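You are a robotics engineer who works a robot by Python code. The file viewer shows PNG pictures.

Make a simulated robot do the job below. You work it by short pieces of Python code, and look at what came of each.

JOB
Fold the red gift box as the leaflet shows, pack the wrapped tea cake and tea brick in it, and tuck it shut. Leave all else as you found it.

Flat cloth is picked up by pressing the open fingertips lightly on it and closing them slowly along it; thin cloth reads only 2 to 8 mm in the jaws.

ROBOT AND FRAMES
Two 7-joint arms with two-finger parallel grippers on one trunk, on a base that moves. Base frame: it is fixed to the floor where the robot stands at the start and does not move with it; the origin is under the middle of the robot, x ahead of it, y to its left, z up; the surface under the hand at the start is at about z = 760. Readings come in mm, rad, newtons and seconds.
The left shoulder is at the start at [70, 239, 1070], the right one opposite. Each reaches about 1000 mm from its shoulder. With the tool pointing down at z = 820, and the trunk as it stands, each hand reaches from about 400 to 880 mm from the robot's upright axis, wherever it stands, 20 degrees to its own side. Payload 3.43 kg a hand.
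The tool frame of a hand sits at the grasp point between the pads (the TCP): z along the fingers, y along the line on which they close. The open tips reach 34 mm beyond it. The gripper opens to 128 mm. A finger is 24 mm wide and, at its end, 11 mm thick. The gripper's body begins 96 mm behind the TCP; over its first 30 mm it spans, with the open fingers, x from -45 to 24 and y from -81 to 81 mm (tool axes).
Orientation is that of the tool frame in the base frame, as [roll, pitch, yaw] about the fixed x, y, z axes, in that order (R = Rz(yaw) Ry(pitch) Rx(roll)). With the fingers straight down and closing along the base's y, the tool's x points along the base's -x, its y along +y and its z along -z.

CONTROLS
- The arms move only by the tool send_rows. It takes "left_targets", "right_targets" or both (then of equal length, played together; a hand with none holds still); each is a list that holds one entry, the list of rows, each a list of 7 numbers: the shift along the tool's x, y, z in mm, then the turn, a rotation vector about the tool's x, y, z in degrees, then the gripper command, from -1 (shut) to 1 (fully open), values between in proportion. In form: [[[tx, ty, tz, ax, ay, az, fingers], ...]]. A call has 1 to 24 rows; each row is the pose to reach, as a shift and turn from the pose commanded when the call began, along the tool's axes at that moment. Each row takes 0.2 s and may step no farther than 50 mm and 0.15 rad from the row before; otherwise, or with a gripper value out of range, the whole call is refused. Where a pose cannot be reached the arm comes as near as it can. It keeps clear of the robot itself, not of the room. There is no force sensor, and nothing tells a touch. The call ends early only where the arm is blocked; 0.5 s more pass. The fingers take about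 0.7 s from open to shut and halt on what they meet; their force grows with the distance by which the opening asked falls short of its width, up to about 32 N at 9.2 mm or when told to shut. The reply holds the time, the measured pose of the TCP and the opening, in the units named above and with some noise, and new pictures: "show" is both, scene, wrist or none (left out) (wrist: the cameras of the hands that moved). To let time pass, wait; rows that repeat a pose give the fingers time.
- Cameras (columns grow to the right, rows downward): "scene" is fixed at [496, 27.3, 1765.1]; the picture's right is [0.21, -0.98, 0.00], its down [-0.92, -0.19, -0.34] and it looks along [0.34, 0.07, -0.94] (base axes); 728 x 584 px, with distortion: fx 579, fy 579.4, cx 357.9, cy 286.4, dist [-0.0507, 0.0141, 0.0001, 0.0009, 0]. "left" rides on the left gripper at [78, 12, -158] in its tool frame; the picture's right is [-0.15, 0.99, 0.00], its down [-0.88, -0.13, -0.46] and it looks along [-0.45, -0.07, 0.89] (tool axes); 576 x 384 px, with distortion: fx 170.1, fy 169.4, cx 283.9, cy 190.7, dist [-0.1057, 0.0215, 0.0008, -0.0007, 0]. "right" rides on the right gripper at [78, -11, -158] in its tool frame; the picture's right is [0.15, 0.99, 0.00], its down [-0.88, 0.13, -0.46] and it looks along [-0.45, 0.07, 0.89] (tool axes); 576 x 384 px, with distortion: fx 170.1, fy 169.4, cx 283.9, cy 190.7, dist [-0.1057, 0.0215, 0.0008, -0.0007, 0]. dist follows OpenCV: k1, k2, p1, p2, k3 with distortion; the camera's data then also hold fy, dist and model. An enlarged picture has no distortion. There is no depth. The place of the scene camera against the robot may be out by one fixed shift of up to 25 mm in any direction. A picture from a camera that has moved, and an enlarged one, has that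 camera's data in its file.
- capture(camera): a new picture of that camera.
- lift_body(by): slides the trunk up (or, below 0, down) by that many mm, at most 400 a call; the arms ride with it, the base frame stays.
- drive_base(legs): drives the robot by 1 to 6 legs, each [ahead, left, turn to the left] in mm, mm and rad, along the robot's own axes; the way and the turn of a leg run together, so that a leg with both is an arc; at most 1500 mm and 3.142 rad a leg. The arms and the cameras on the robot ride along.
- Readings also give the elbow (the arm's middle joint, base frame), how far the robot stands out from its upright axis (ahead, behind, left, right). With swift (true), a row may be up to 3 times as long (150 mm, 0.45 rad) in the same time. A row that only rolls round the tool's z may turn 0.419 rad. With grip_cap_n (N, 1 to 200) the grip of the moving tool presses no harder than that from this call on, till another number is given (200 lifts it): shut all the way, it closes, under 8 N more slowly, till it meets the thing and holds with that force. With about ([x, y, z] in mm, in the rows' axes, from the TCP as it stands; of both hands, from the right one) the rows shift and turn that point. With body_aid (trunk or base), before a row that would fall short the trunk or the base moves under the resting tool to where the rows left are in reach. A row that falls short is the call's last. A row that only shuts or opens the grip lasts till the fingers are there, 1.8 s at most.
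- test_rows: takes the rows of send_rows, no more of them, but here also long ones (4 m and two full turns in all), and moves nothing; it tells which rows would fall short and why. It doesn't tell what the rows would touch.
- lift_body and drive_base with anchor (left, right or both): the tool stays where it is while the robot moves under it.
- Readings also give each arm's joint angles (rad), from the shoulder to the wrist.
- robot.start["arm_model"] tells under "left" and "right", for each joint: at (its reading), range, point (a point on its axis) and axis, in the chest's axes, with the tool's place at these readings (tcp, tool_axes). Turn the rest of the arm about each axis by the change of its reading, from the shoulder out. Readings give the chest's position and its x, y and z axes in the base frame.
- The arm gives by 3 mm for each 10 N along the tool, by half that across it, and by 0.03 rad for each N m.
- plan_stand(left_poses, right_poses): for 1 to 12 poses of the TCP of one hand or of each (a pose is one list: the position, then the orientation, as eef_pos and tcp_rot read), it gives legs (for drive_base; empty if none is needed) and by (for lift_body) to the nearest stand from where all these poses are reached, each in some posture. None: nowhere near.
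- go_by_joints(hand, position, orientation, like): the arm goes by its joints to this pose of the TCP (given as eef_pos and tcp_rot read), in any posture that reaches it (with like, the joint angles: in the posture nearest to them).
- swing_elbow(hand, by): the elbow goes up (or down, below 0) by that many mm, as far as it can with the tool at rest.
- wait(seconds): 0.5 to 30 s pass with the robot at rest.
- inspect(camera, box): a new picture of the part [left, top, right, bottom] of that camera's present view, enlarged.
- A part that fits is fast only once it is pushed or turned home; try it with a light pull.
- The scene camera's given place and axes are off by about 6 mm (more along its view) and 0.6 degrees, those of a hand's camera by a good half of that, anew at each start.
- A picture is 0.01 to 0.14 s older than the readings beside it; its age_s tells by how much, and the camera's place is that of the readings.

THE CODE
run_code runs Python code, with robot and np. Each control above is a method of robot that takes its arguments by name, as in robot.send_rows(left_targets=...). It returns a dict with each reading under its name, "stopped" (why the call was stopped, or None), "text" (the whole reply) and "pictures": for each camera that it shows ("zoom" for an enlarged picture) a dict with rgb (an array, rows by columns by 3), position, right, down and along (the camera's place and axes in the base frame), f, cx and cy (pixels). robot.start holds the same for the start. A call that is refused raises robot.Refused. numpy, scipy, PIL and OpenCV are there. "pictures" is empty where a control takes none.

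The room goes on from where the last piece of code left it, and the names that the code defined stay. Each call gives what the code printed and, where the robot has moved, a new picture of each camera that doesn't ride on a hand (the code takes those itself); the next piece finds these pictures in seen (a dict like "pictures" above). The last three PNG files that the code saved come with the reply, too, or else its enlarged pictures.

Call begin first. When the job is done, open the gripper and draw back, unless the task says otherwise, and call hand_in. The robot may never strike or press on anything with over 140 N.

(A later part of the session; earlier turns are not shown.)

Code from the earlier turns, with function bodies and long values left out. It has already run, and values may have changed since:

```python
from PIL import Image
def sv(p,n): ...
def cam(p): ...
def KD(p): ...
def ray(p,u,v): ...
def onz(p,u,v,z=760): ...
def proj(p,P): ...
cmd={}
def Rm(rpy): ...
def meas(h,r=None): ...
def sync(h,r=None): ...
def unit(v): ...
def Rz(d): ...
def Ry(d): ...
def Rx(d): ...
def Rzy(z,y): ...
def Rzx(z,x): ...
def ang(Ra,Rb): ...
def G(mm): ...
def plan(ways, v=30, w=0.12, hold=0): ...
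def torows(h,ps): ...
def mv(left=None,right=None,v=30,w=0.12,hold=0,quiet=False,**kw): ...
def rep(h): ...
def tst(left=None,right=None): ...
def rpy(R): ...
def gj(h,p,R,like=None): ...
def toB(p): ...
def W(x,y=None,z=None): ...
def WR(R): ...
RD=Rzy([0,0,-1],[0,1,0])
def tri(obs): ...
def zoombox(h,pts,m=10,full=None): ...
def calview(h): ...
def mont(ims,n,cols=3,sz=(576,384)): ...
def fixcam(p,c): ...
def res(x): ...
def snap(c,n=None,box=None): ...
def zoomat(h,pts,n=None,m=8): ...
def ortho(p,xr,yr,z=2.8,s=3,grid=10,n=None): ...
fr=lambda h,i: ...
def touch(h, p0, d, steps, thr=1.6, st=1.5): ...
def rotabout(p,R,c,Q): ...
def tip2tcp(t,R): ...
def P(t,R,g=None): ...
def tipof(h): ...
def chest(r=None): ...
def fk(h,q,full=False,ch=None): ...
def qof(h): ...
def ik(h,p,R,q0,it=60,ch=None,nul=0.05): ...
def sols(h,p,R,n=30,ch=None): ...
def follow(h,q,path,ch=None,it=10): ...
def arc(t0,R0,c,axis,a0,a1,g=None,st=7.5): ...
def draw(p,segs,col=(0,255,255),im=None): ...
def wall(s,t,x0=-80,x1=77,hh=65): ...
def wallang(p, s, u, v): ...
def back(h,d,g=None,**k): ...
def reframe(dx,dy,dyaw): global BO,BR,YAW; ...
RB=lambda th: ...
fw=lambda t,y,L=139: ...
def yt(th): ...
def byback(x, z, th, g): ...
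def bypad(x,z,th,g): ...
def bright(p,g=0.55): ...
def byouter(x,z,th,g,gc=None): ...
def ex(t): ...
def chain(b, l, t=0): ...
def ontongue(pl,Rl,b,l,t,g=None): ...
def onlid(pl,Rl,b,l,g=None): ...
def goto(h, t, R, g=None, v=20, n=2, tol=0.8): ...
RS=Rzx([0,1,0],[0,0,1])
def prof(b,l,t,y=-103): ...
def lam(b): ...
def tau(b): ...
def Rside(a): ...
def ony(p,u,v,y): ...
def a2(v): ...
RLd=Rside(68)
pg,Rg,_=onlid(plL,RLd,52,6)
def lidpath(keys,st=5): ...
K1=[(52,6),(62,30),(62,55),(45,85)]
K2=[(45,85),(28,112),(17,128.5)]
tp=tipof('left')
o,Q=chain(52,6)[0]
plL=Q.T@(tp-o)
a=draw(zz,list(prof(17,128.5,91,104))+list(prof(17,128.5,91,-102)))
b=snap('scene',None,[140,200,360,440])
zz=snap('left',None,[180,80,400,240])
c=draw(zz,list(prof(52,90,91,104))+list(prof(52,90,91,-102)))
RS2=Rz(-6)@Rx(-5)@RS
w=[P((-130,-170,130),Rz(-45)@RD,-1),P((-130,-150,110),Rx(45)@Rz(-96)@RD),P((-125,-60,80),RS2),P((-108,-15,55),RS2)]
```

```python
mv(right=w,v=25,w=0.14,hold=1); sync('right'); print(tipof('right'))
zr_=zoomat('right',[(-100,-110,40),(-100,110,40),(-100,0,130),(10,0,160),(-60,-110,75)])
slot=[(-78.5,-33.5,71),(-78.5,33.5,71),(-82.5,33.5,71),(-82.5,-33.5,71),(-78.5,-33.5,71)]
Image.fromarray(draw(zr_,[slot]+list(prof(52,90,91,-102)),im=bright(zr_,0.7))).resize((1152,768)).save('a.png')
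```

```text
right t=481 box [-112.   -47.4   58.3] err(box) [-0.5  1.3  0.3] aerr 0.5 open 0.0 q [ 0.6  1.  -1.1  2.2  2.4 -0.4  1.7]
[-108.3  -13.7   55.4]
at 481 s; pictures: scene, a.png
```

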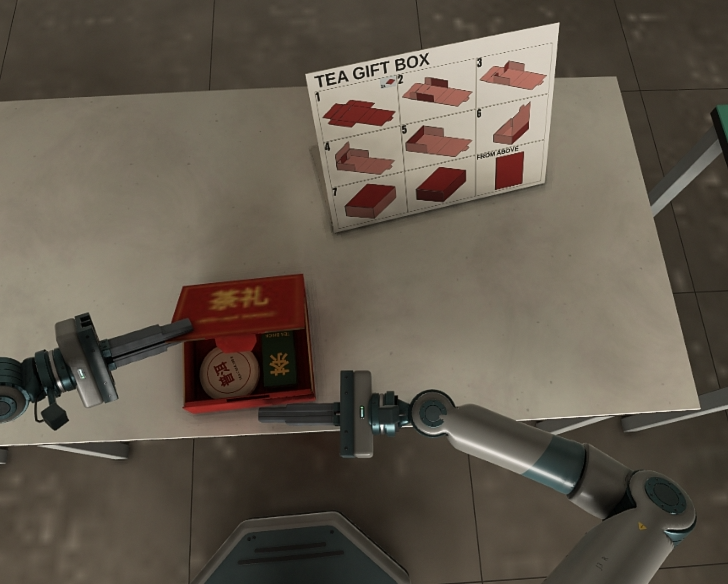

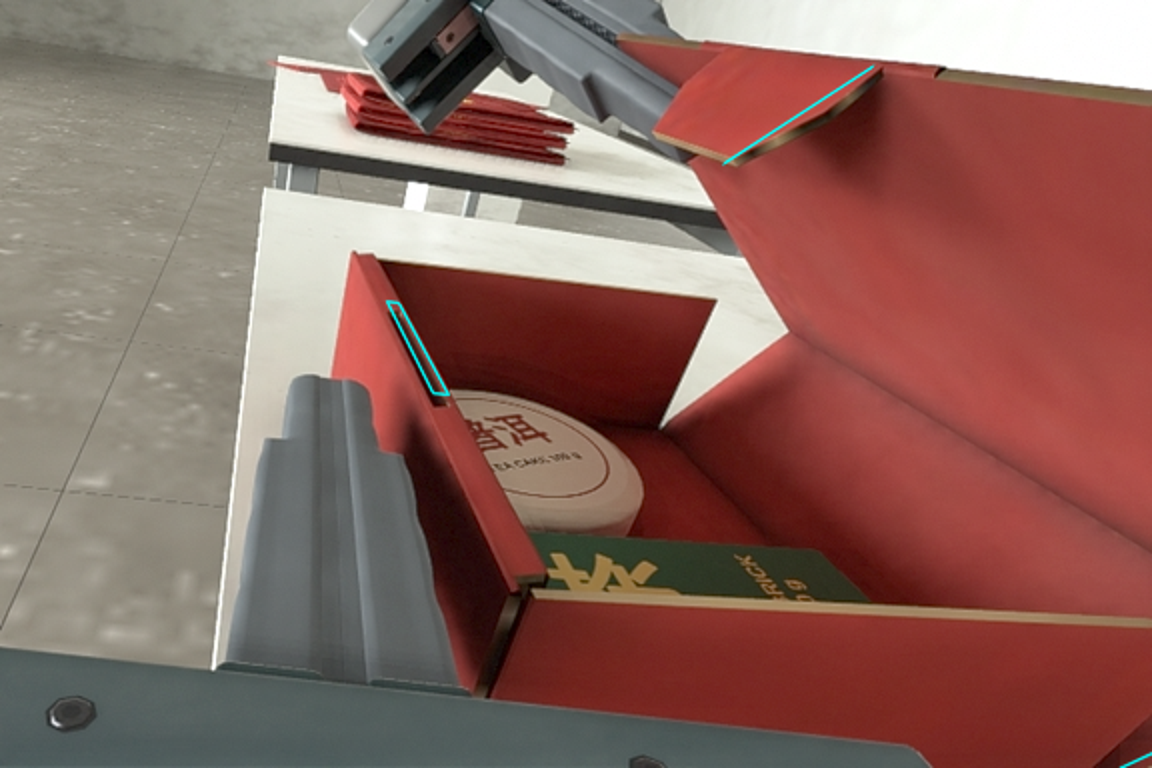

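```python
goto('right',(-97.5,-15,55),RS2,v=4,n=1)
mv(left=lidpath([(52,90),(72,84),(86,77)],st=3),v=10,w=0.08,hold=2); rep('right')
def look(b,l):
    z=zoomat('right',[(-100,-40,58),(-100,40,58),(-60,40,120),(-60,-40,120)],m=4)
    z2=zoomat('left',[(-90,-45,58),(-90,45,58),(-70,45,120),(-70,-45,120)],m=4)
    mont([bright(z,0.7),bright(z2,0.7)],'a.png',2); Image.open('a.png').resize((1728,576)).save('a.png'); return z,z2
z,z2=look(86,77)
```

```text
right tip [-97.5 -15.7  54.2] aerr 0.4
left t=486 box [-48.7 101.7 113.1] err(box) [ 1.1  2.4 -0.7] aerr 0.2 open 2.4 q [ 0.8  1.1 -1.2  2.3 -1.5  0.1 -1.8]
right t=486 box [-101.3  -49.3   57.1] err(box) [-0.4 -1.2 -1.7] aerr 0.5 open 0.0 q [ 0.6  1.  -1.1  2.2  2.4 -0.4  1.7]
at 486 s; pictures: scene, a.png
```

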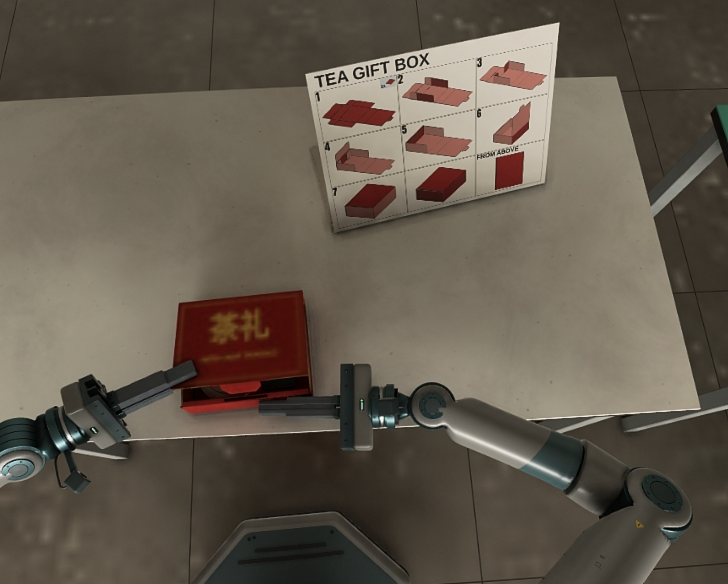

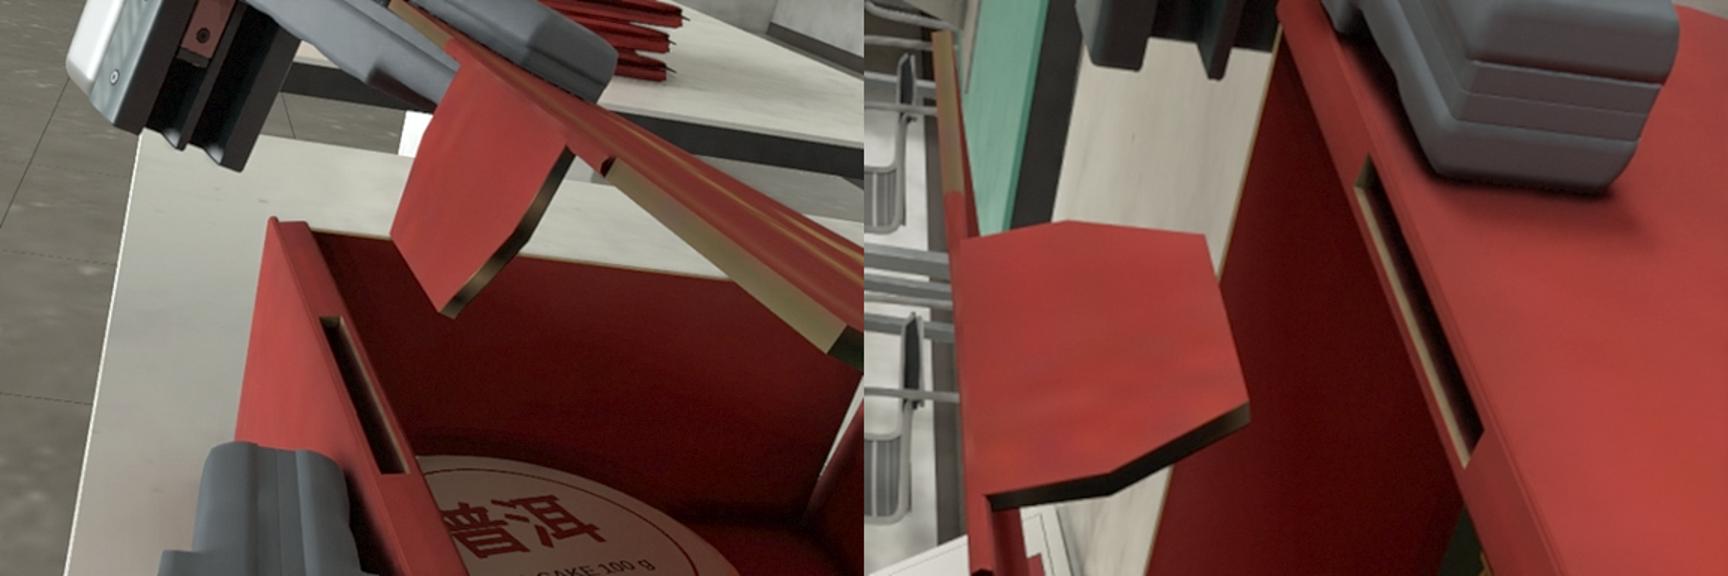

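```python
def T2(a,b): 
    X,e=tri([(z,a[0]/1.5,a[1]/1.5),(z2,(b[0]-864)/1.5,b[1]/1.5)]); return toB(X),e
for n,a,b,y in [('tipL outer',(391,241),(1248,402),20),('tipR outer',(439,310),(1204,235),-20),('slotL front',(320,317),(1484,429),34),('slotL rear',(338,318),(1466,468),34),('slotR front',(382,474),(1370,155),-33),('slotR rear',(411,473),(1353,184),-33)]:
    print(n,*T2(a,b),' right only',ony(z,a[0]/1.5,a[1]/1.5,y),' left only',ony(z2,(b[0]-864)/1.5,b[1]/1.5,y))
o,Q=chain(86,77,91)[1]; print('model',o,o+Q@np.array([30,0,-2.8]))
```

```text
tipL outer [-74.7  19.3  89.2] [0.7 0.7]  right only [-75.   20.   88.4]  left only [-74.6  20.   89.9]
tipR outer [-75.3 -19.3  90. ] [0.3 0.3]  right only [-75.7 -20.   90. ]  left only [-74.9 -20.   90. ]
slotL front [-82.1  33.8  68.7] [0.1 0.1]  right only [-82.   34.   68.7]  left only [-82.3  34.   68.7]
slotL rear [-78.3  34.4  69. ] [0.3 0.3]  right only [-78.6  34.   68.9]  left only [-77.8  34.   69. ]
slotR front [-82.3 -32.9  68.8] [0. 0.]  right only [-82.4 -33.   68.8]  left only [-82.3 -33.   68.8]
slotR rear [-78.3 -33.6  69.7] [0. 0.]  right only [-78.1 -33.   69.4]  left only [-78.5 -33.   69.8]
model [-68.2   0.  117.9] [-79.2   0.   89.8]
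at 486 s; pictures: none, as the robot has not moved
```

```python
print('base outer',T2((557,143),(962,240)),ony(z2,(986-864)/1.5,495/1.5,30))
mv(left=lidpath([(86,77),(89,78.5)],st=1.5),v=5,w=0.08,hold=2); rep('right')
z,z2=look(89,78.5)
o,Q=chain(89,78.5,91)[1]; print('model',o,o+Q@np.array([30,0,-2.8]))
```

```text
base outer (array([-67. , -27.2, 117.5]), array([1., 1.])) [-65.3  30.  117.8]
left t=488 box [-56.2 103.5 103.3] err(box) [0.1 4.2 0.1] aerr 0.5 open 2.4 q [ 0.8  1.1 -1.3  2.3 -1.4  0.  -2. ]
right t=488 box [-101.3  -49.4   57.2] err(box) [-0.3 -1.4 -1.6] aerr 0.4 open 0.0 q [ 0.6  1.  -1.1  2.2  2.4 -0.4  1.7]
model [-75.    0.  105.9] [-83.7   0.   77.1]
at 488 s; pictures: scene, a.png
```

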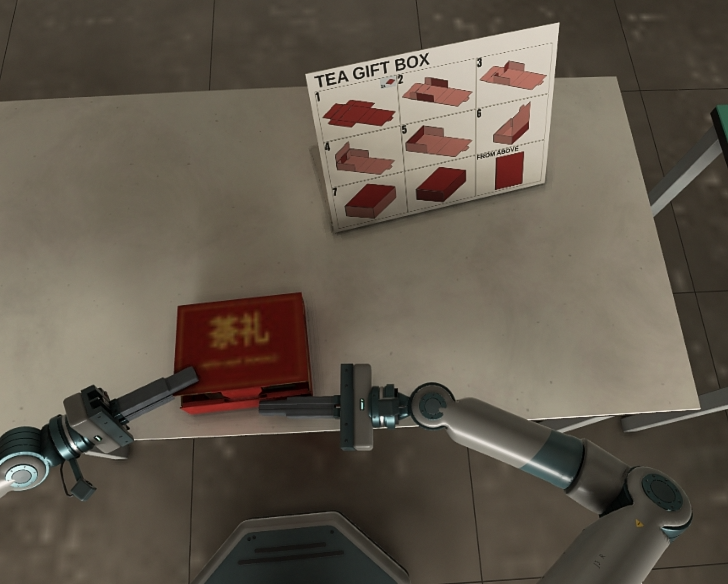

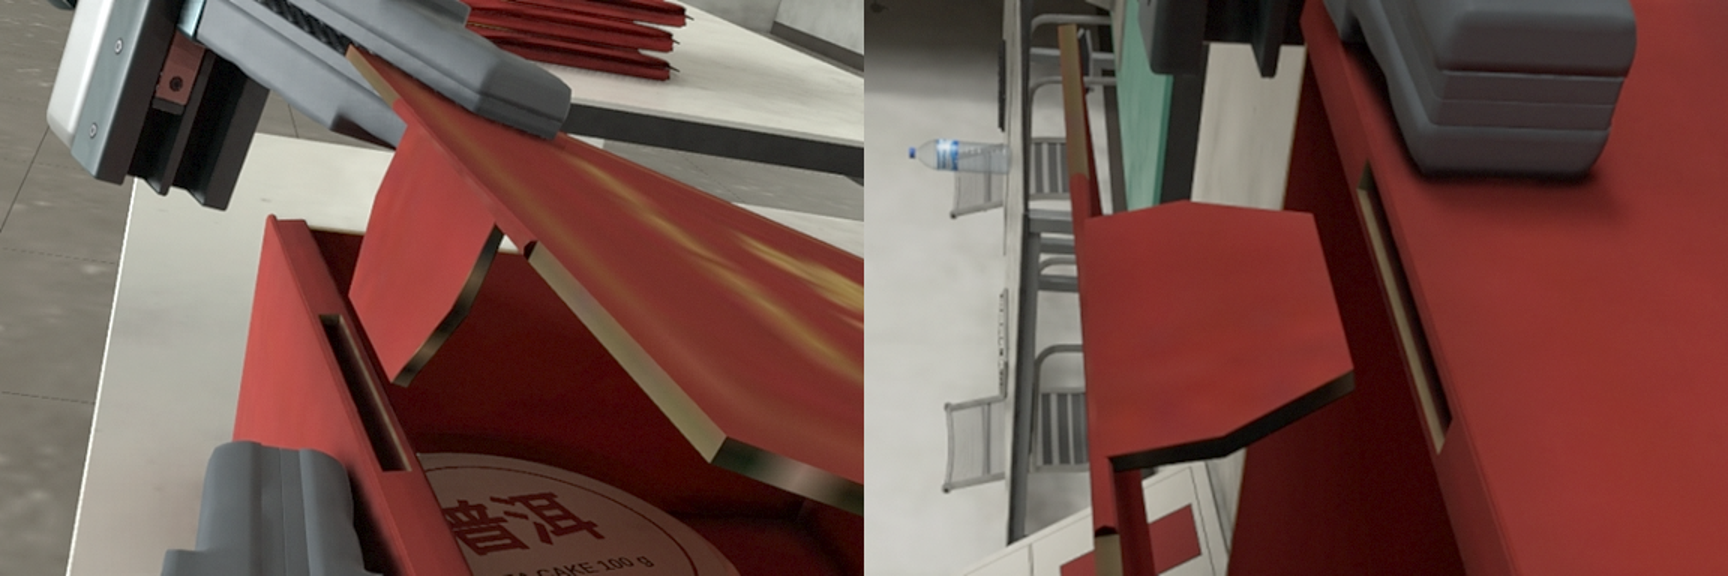

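```python
for n,a,b,y in [('tipL outer',(349,296),(1353,371),20),('tipR outer',(392,381),(1312,213),-20),('slotL front',(320,315),(1452,423),34),('slotR front',(383,471),(1368,158),-33)]:
    print(n,*T2(a,b),' right only',ony(z,a[0]/1.5,a[1]/1.5,y),' left only',ony(z2,(b[0]-864)/1.5,b[1]/1.5,y))
z3=zoomat('right',[(30,-103,40),(100,-103,40),(100,-103,90),(30,-103,90)],m=6); Image.fromarray(draw(z3,list(prof(89,78.5,91,-102)),im=bright(z3,0.7))).save('b.png'); sv(z3,'c.png')
```

```text
tipL outer [-79.9  21.5  78.3] [1.1 1.1]  right only [-80.9  20.   77.8]  left only [-78.4  20.   78.8]
tipR outer [-79.9 -18.8  78.5] [0.9 0.9]  right only [-80.8 -20.   78.2]  left only [-78.7 -20.   79. ]
slotL front [-81.8  35.2  69.4] [1. 1.]  right only [-82.6  34.   69. ]  left only [-80.4  34.   69.7]
slotR front [-81.9 -32.3  69.7] [0.9 0.9]  right only [-82.7 -33.   69.3]  left only [-80.9 -33.   70.1]
at 488 s; pictures: b.png, c.png
```

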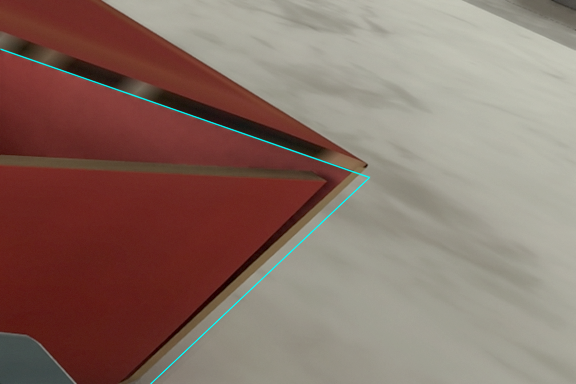

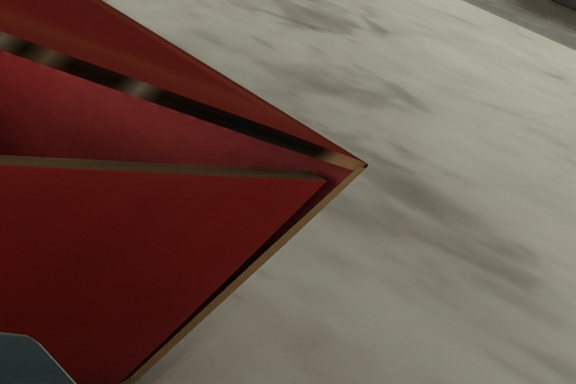

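```python
plL[1]-=2.5
mv(left=lidpath([(89,78.5),(90.2,80.0)],st=1),v=4,w=0.08,hold=2); rep('right')
z,z2=look(0,0)
```

```text
left t=489 box [-59.1  99.5  96.8] err(box) [0.  2.7 0.1] aerr 0.3 open 2.4 q [ 0.8  1.1 -1.2  2.3 -1.3  0.  -2.2]
right t=489 box [-101.3  -49.5   57.1] err(box) [-0.3 -1.5 -1.7] aerr 0.4 open 0.0 q [ 0.6  1.  -1.1  2.2  2.4 -0.4  1.7]
at 489 s; pictures: scene, a.png
```

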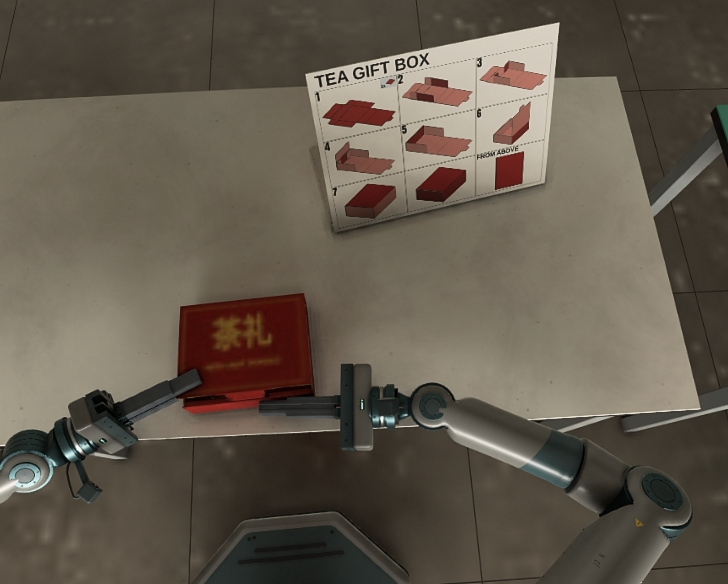

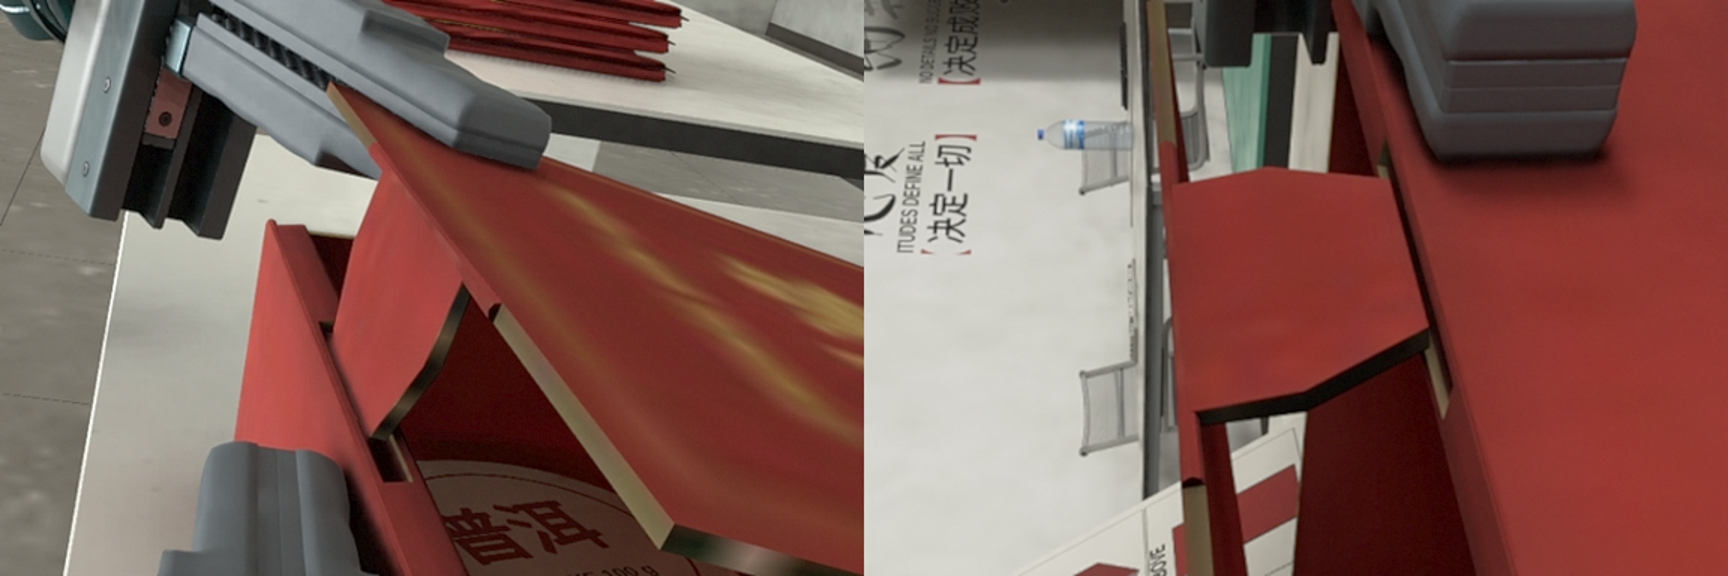

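```python
mv(left=lidpath([(90.2,80.0),(90.2,81.8)],st=0.6),v=4,w=0.08,hold=2)
z,z2=look(0,0); Image.open('a.png').save('b.png')
mv(left=lidpath([(90.2,81.8),(90.2,84.2)],st=0.8),v=4,w=0.08,hold=2); rep('right')
z,z2=look(0,0)
```

```text
left t=490 box [-58.3  99.2  95.8] err(box) [1.6 2.4 3.5] aerr 0.5 open 2.4 q [ 0.7  1.1 -1.1  2.3 -1.3  0.  -2.3]
left t=492 box [-57.6 100.3  94.6] err(box) [3.  3.5 8.1] aerr 1.2 open 2.4 q [ 0.5  1.  -1.   2.3 -1.3  0.1 -2.4]
right t=492 box [-101.4  -49.7   56.4] err(box) [-0.4 -1.6 -2.4] aerr 0.4 open 0.0 q [ 0.6  1.  -1.1  2.2  2.4 -0.4  1.7]
at 492 s; pictures: scene, b.png, a.png
```

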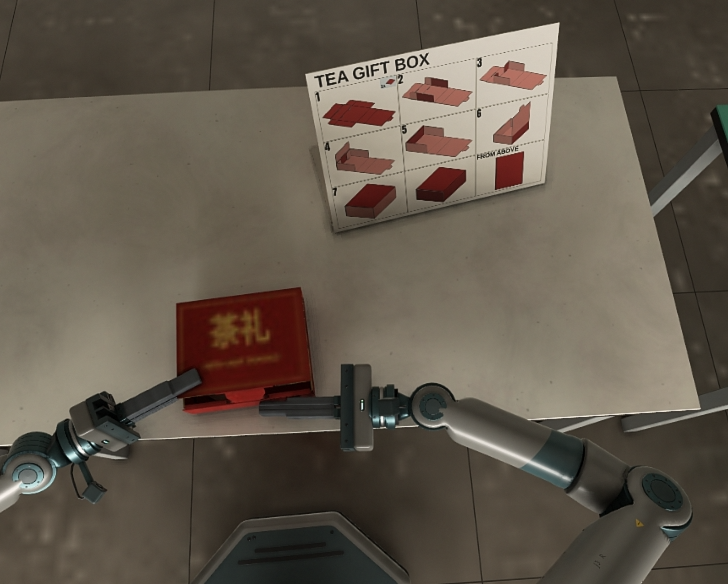

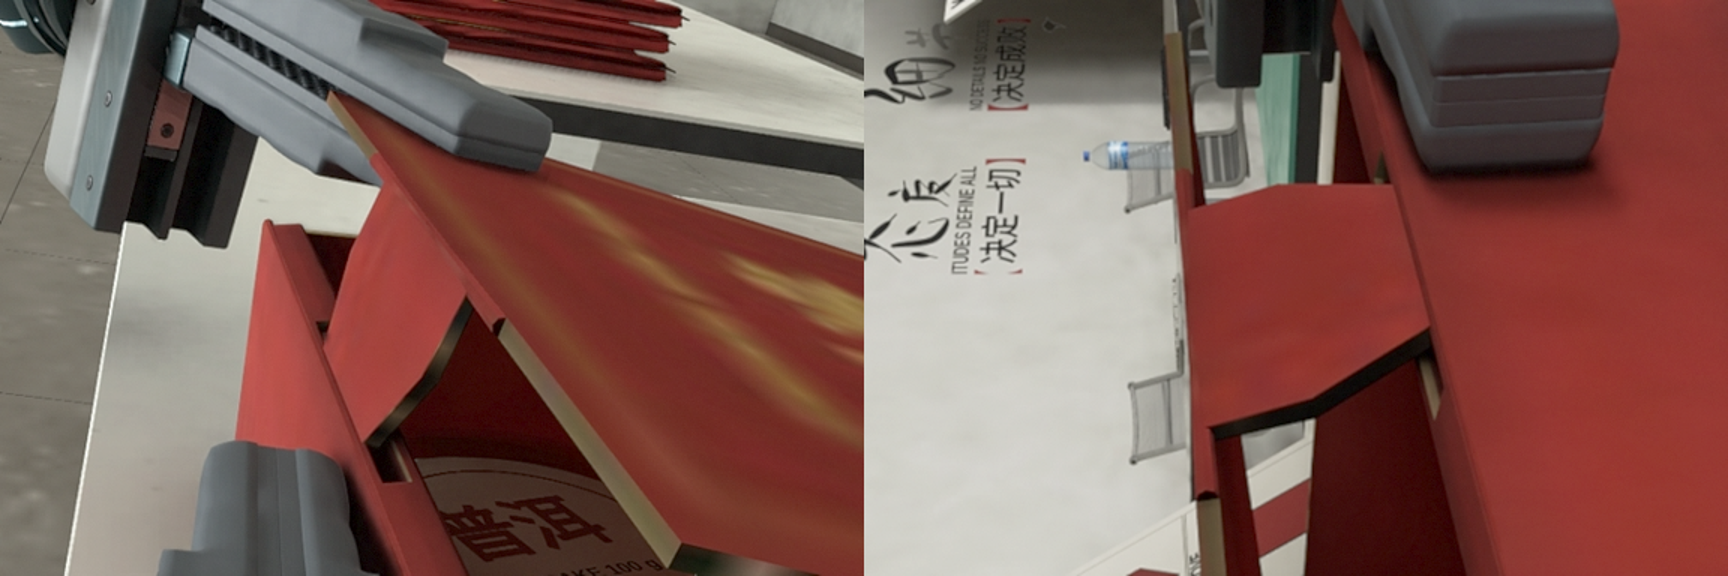

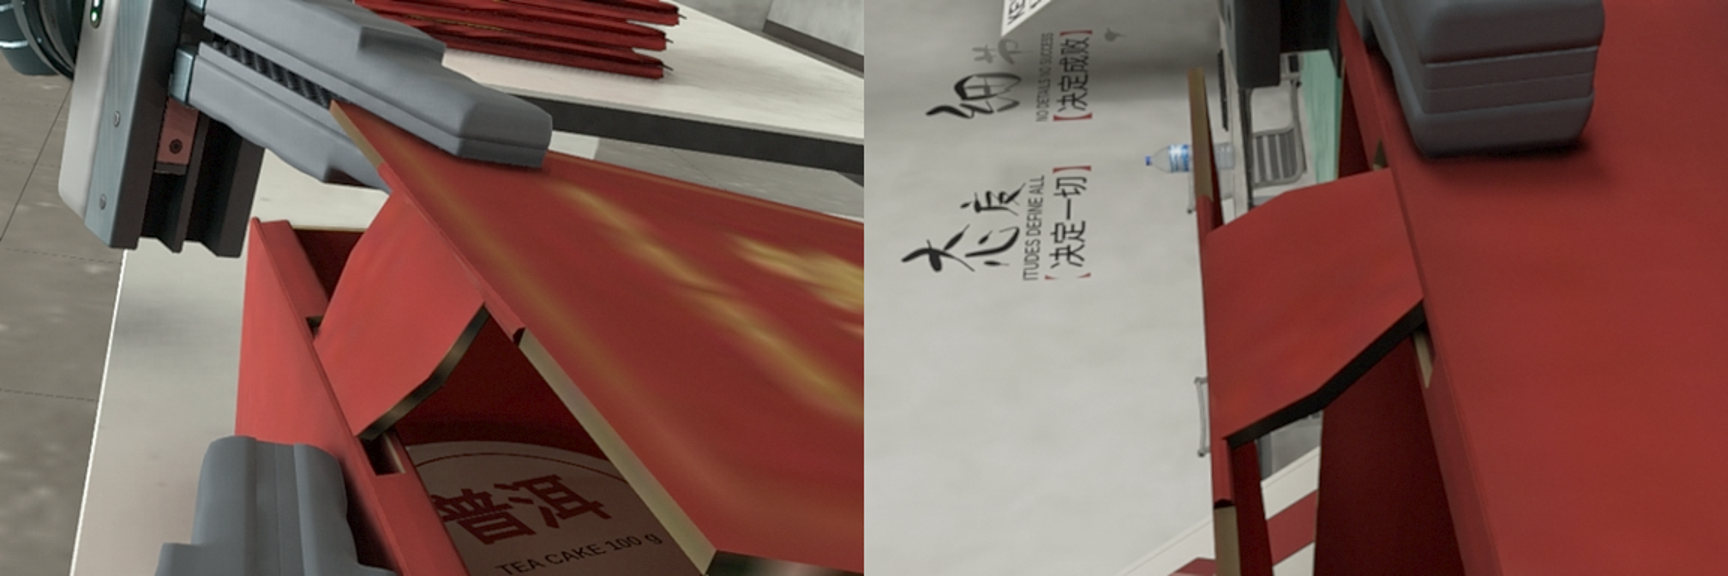

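```python
mv(left=lidpath([(90.2,84.2),(90.2,80.0),(89.5,78.5)],st=1.5),v=5,w=0.08,hold=2); rep('right')
z,z2=look(0,0)
z3=zoomat('right',[(-100,-103,0),(100,-103,0),(100,-103,90),(-100,-103,110)],m=6); sv(z3,'c.png')
```

```text
left t=494 box [-57.7  97.4 102.6] err(box) [-0.5  0.6  0.6] aerr 0.4 open 2.5 q [ 0.9  1.1 -1.4  2.3 -1.3 -0.  -2.1]
right t=494 box [-101.2  -50.    56.5] err(box) [-0.2 -2.  -2.3] aerr 0.2 open 0.0 q [ 0.6  1.  -1.1  2.2  2.4 -0.4  1.7]
at 494 s; pictures: scene, a.png, c.png
```

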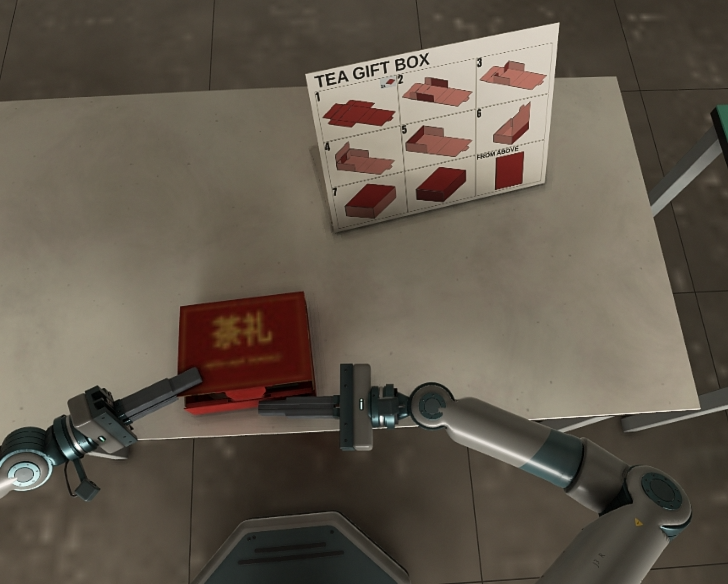

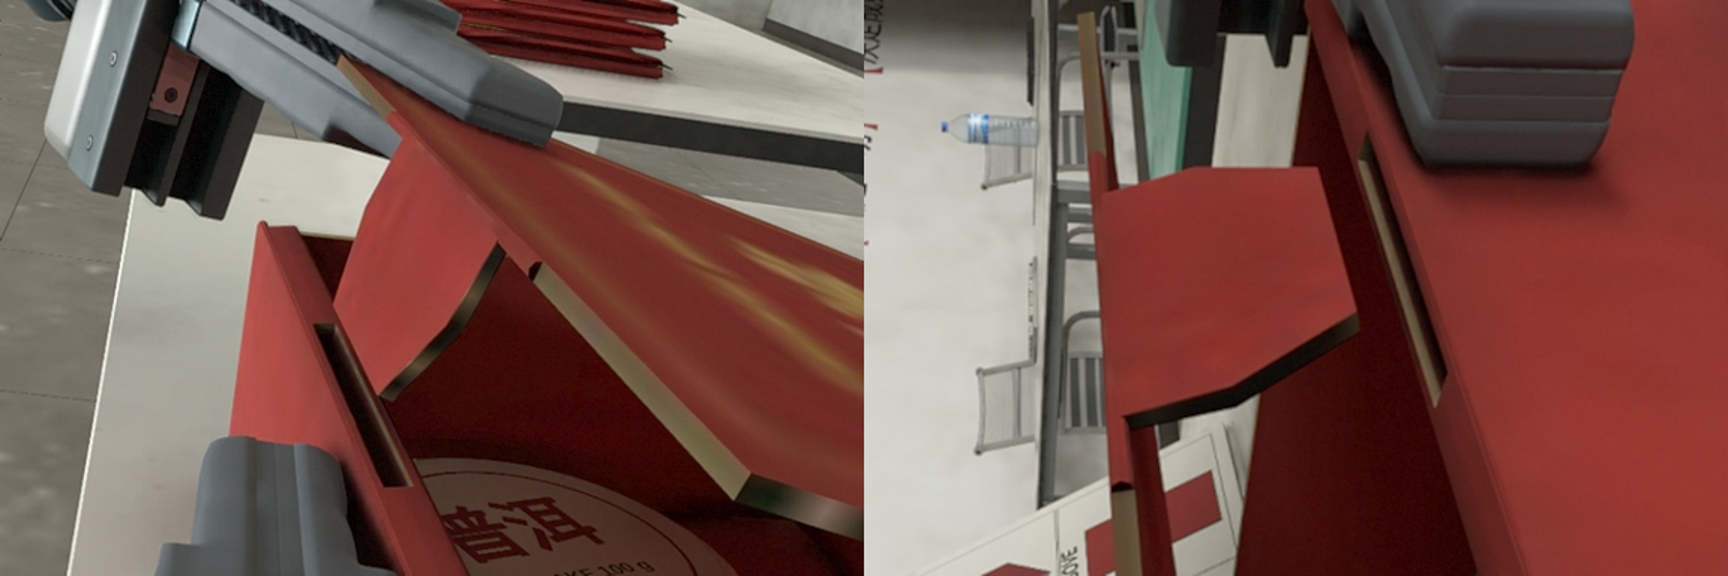

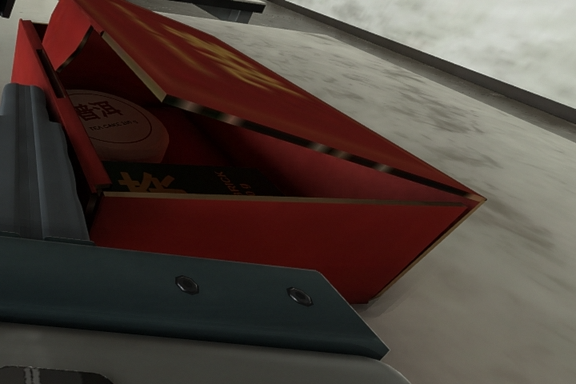

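```python
def M(items):
    for n,a,b,y in items:
        print(n,*T2(a,b),' right only',ony(z,a[0]/1.5,a[1]/1.5,y),' left only',ony(z2,(b[0]-864)/1.5,b[1]/1.5,y))
M([('tipL outer',(332,304),(1357,313),17),('tipR outer',(379,395),(1317,168),-23),('baseR outer',(497,243),(1101,192),-33),('slotL front',(314,323),(1447,373),30),('slotL rear',(333,324),(1436,407),30),('slotR front',(385,486),(1367,131),-37),('slotR rear',(413,485),(1357,155),-37)])
print(ony(z2,(1123-864)/1.5,415/1.5,27))
z4=zoomat('right',[(-86,-40,62),(-86,40,62),(-70,40,84),(-70,-40,84)],m=2); Image.fromarray(bright(z4,0.6)).resize((1152,768)).save('b.png')
```

```text
tipL outer [-83.7  15.6  77.9] [0.5 0.5]  right only [-83.7  17.   77. ]  left only [-84.   17.   78.6]
tipR outer [-82.7 -25.   78. ] [0.4 0.4]  right only [-82.4 -23.   76.9]  left only [-83.3 -23.   78.7]
baseR outer [-73.4 -34.5 105.6] [1.1 1.1]  right only [-73.3 -33.  104.1]  left only [-73.6 -33.  106.7]
slotL front [-83.8  28.9  69.3] [0.2 0.2]  right only [-83.7  30.   68.8]  left only [-84.2  30.   69.8]
slotL rear [-79.9  29.4  69.6] [0.5 0.5]  right only [-80.1  30.   69. ]  left only [-79.9  30.   70.2]
slotR front [-82.5 -38.1  69.5] [0.3 0.3]  right only [-82.4 -37.   68.7]  left only [-82.8 -37.   69.9]
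slotR rear [-78.8 -38.8  70.2] [0.2 0.2]  right only [-78.3 -37.   69.2]  left only [-79.4 -37.   70.7]
[-75.   27.  106.2]
at 494 s; pictures: b.png
```

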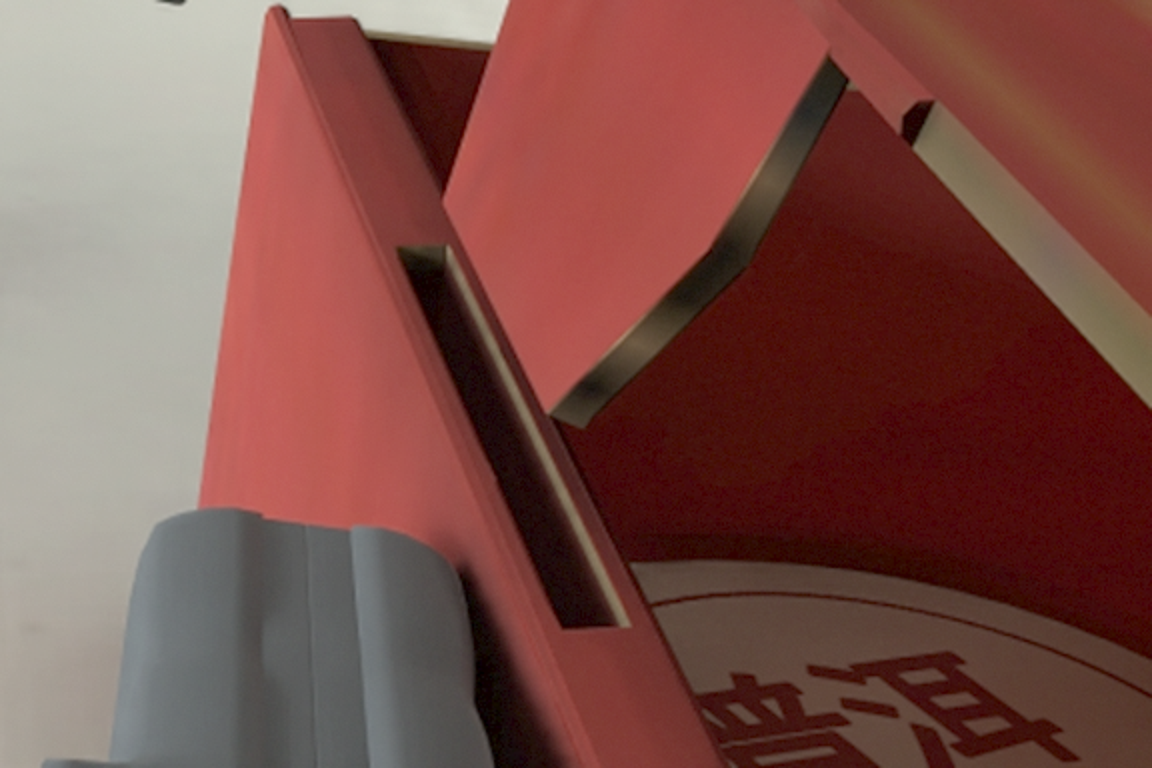

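```python
z5=zoomat('right',[(60,-103,0),(95,-103,0),(95,-103,85),(50,-103,85)],m=3); Image.fromarray(bright(z5,0.6)).resize((1152,768)).save('b.png'); print(z5['rgb'].shape)
snap('scene','c.png',[165,280,335,425]);
```

```text
(384, 576, 3)
at 494 s; pictures: b.png, c.png
```

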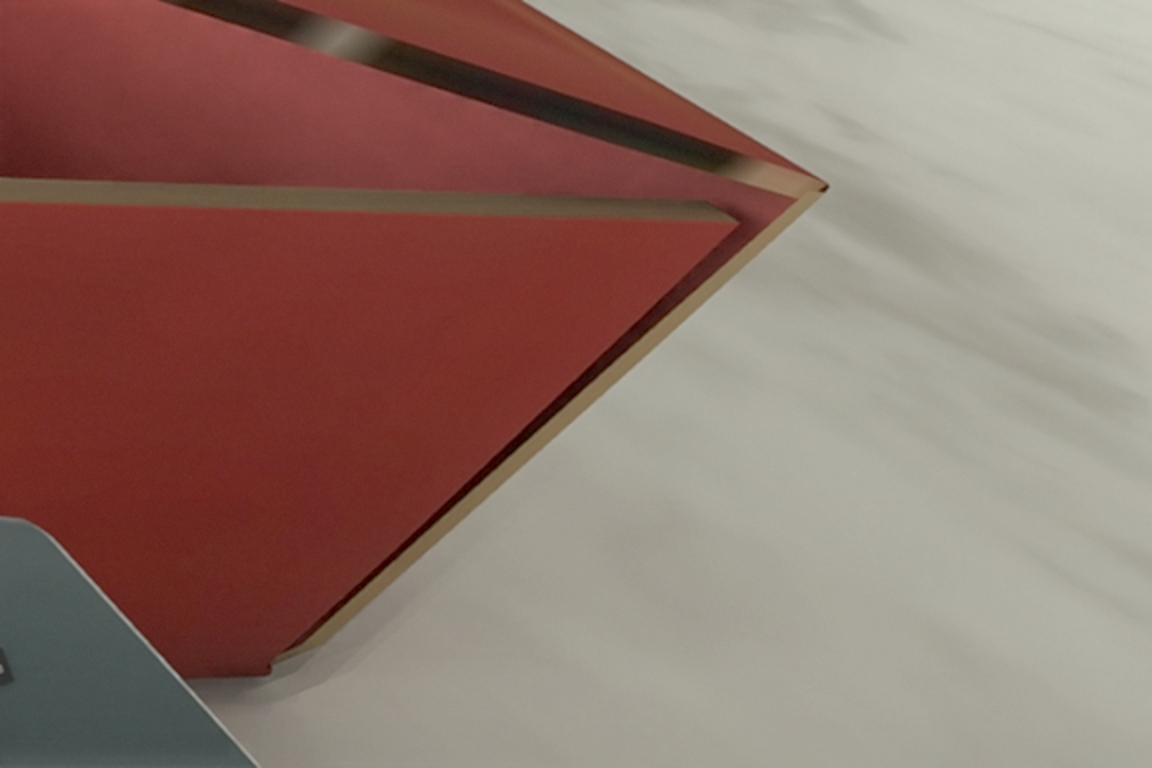

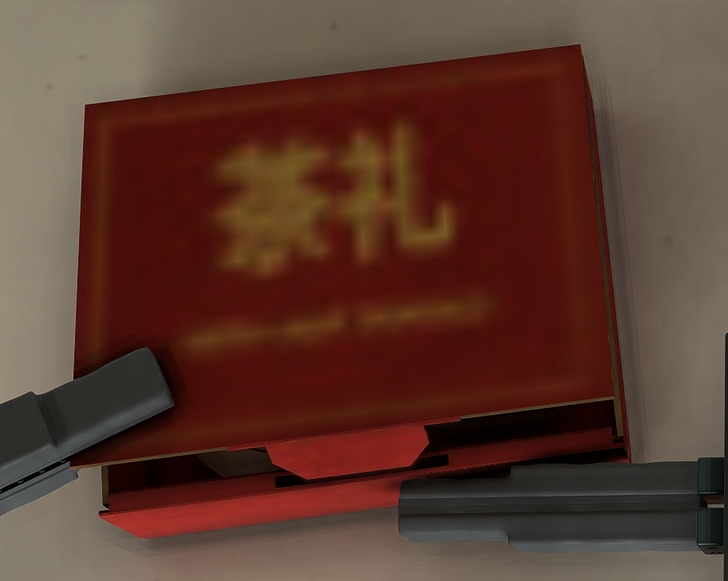

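```python
for n,(u,v) in {'side top':(741,223),'side bot':(273,660),'back inner top':(797,198),'back outer top':(820,192),'back inner bot':(290,652),'back outer bot':(312,652),'base':(270,674)}.items():
    print(n,ony(z5,u/2,v/2,-105),ony(z5,u/2,v/2,-107))
```

```text
side top [  73.4 -105.    69.4] [  69.1 -107.    71.1]
side bot [  71.4 -105.     8.8] [  67.1 -107.    11.8]
back inner top [  76.4 -105.    72.4] [  72. -107.   74.]
back outer top [  78.1 -105.    73.2] [  73.7 -107.    74.8]
back inner bot [  72.5 -105.    10.2] [  68.2 -107.    13.1]
back outer bot [  75.1 -105.    10.2] [  70.8 -107.    13.1]
base [  72.8 -105.     6.4] [  68.5 -107.     9.4]
at 494 s; pictures: none, as the robot has not moved
```

```python
mv(left=lidpath([(89.5,78.5),(82,86),(82,91)],st=2),v=6,w=0.08,hold=1)
z,z2=look(0,0); Image.open('a.png').save('b.png')
mv(left=lidpath([(82,91),(91,82)],st=1.5),v=6,w=0.08,hold=2)
z,z2=look(0,0); Image.open('a.png').save('c.png')
mv(left=lidpath([(91,82),(83,90),(83,85),(89,79.3)],st=2),v=6,w=0.08,hold=2)
z,z2=look(0,0)
```

```text
left t=497 box [-49.8  96.9  89.6] err(box) [0.7 0.1 0.4] aerr 0.2 open 2.5 q [ 0.6  1.  -1.   2.3 -1.3  0.1 -2.3]
left t=498 box [-61.2  97.9  89.8] err(box) [ 0.   1.1 -0.1] aerr 0.4 open 2.5 q [ 0.6  1.1 -1.1  2.3 -1.3  0.1 -2.3]
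left t=501 box [-55.8  98.1 102.4] err(box) [1.  1.3 1.1] aerr 0.5 open 2.5 q [ 0.9  1.1 -1.4  2.3 -1.3 -0.1 -2.1]
at 501 s; pictures: scene, b.png, c.png, a.png
```

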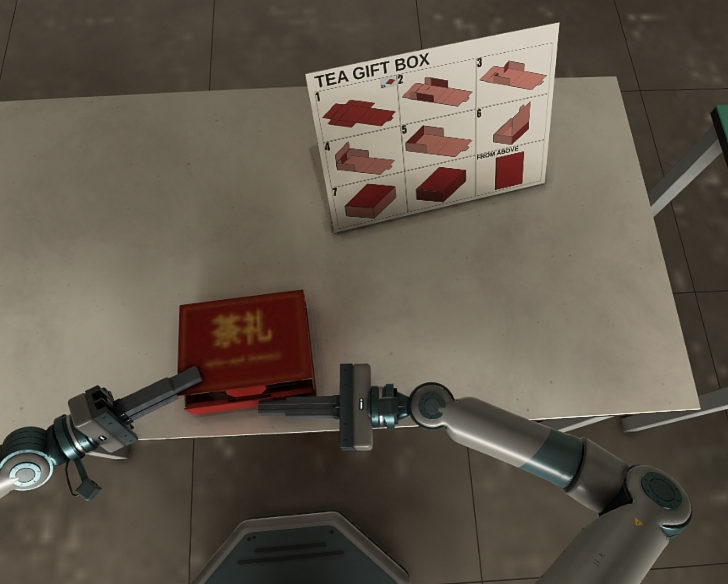

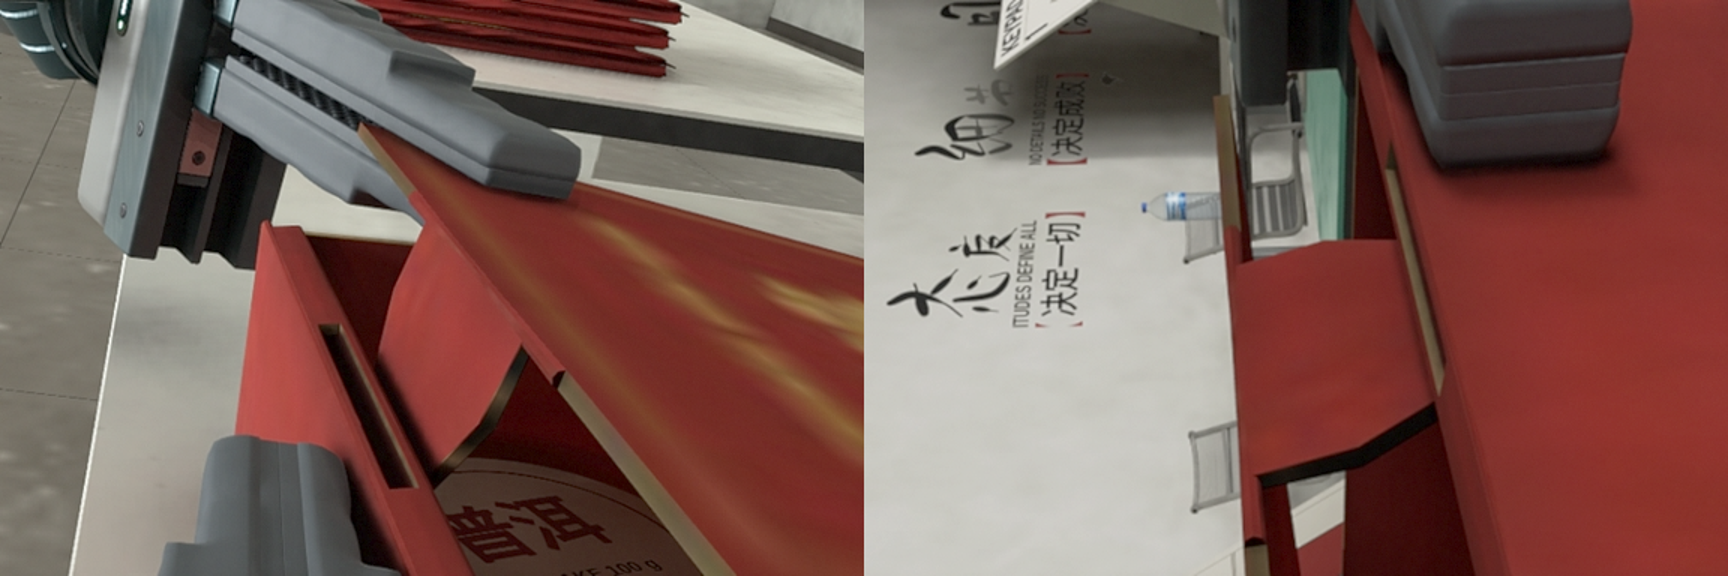

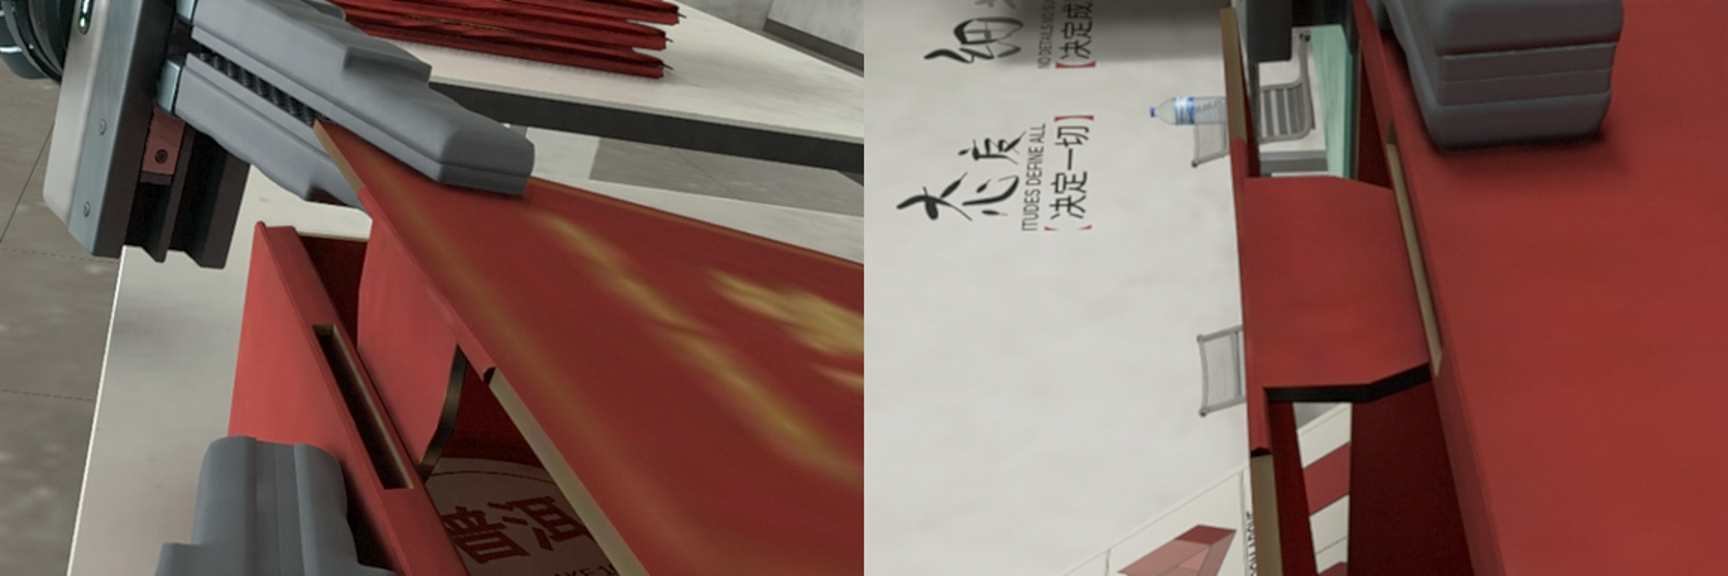

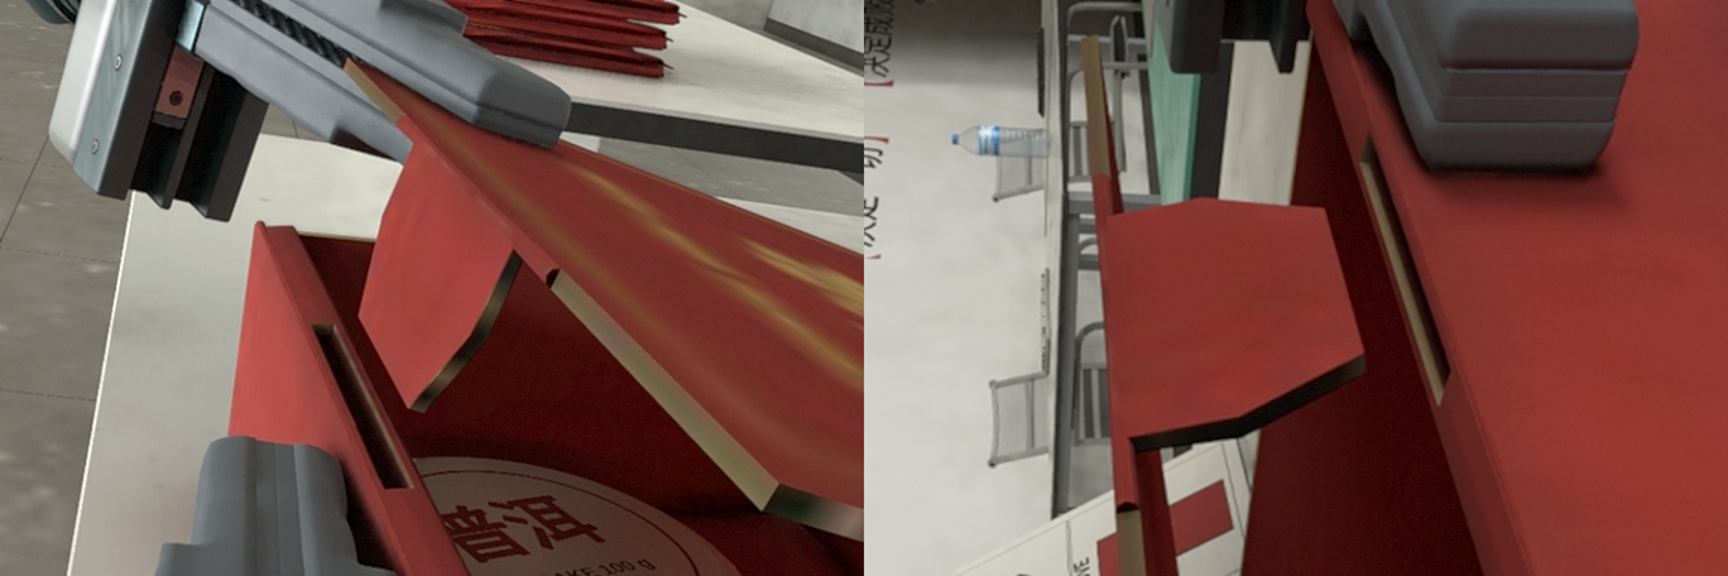

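```python
M([('tipL outer',(359,317),(1363,354),17),('tipR outer',(408,407),(1325,208),-23),('baseR outer',(513,250),(1112,214),-33),('slotL front',(314,324),(1449,371),30),('slotL rear',(333,325),(1439,404),30),('slotR front',(385,488),(1370,134),-37),('slotR rear',(413,487),(1360,159),-37)])
print(ony(z2,(1131-864)/1.5,437/1.5,27))
z4=zoomat('right',[(-86,-40,62),(-86,40,62),(-70,40,84),(-70,-40,84)],m=2); Image.fromarray(bright(z4,0.6)).resize((1152,768)).save('b.png')
zs=snap('scene',None,[205,375,285,415]); Image.fromarray(bright(zs,0.6)).save('c.png')
```

```text
tipL outer [-78.5  15.2  76.1] [0.5 0.5]  right only [-78.4  17.   75.1]  left only [-79.2  17.   76.9]
tipR outer [-77.8 -24.5  76.2] [0.3 0.3]  right only [-77.5 -23.   75.4]  left only [-78.3 -23.   76.7]
baseR outer [-71.1 -34.  104.1] [0.6 0.6]  right only [-70.9 -33.  103.3]  left only [-71.3 -33.  104.7]
slotL front [-83.9  28.4  69.1] [0.1 0.1]  right only [-83.7  30.   68.5]  left only [-84.7  30.   69.7]
slotL rear [-80.1  28.7  69.4] [0.3 0.3]  right only [-80.   30.   68.7]  left only [-80.6  30.   70. ]
slotR front [-82.4 -37.9  69. ] [0.3 0.3]  right only [-82.3 -37.   68.3]  left only [-82.5 -37.   69.4]
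slotR rear [-78.6 -38.5  69.8] [0.2 0.2]  right only [-78.2 -37.   68.9]  left only [-79.  -37.   70.2]
[-72.9  27.  104.7]
at 501 s; pictures: b.png, c.png
```

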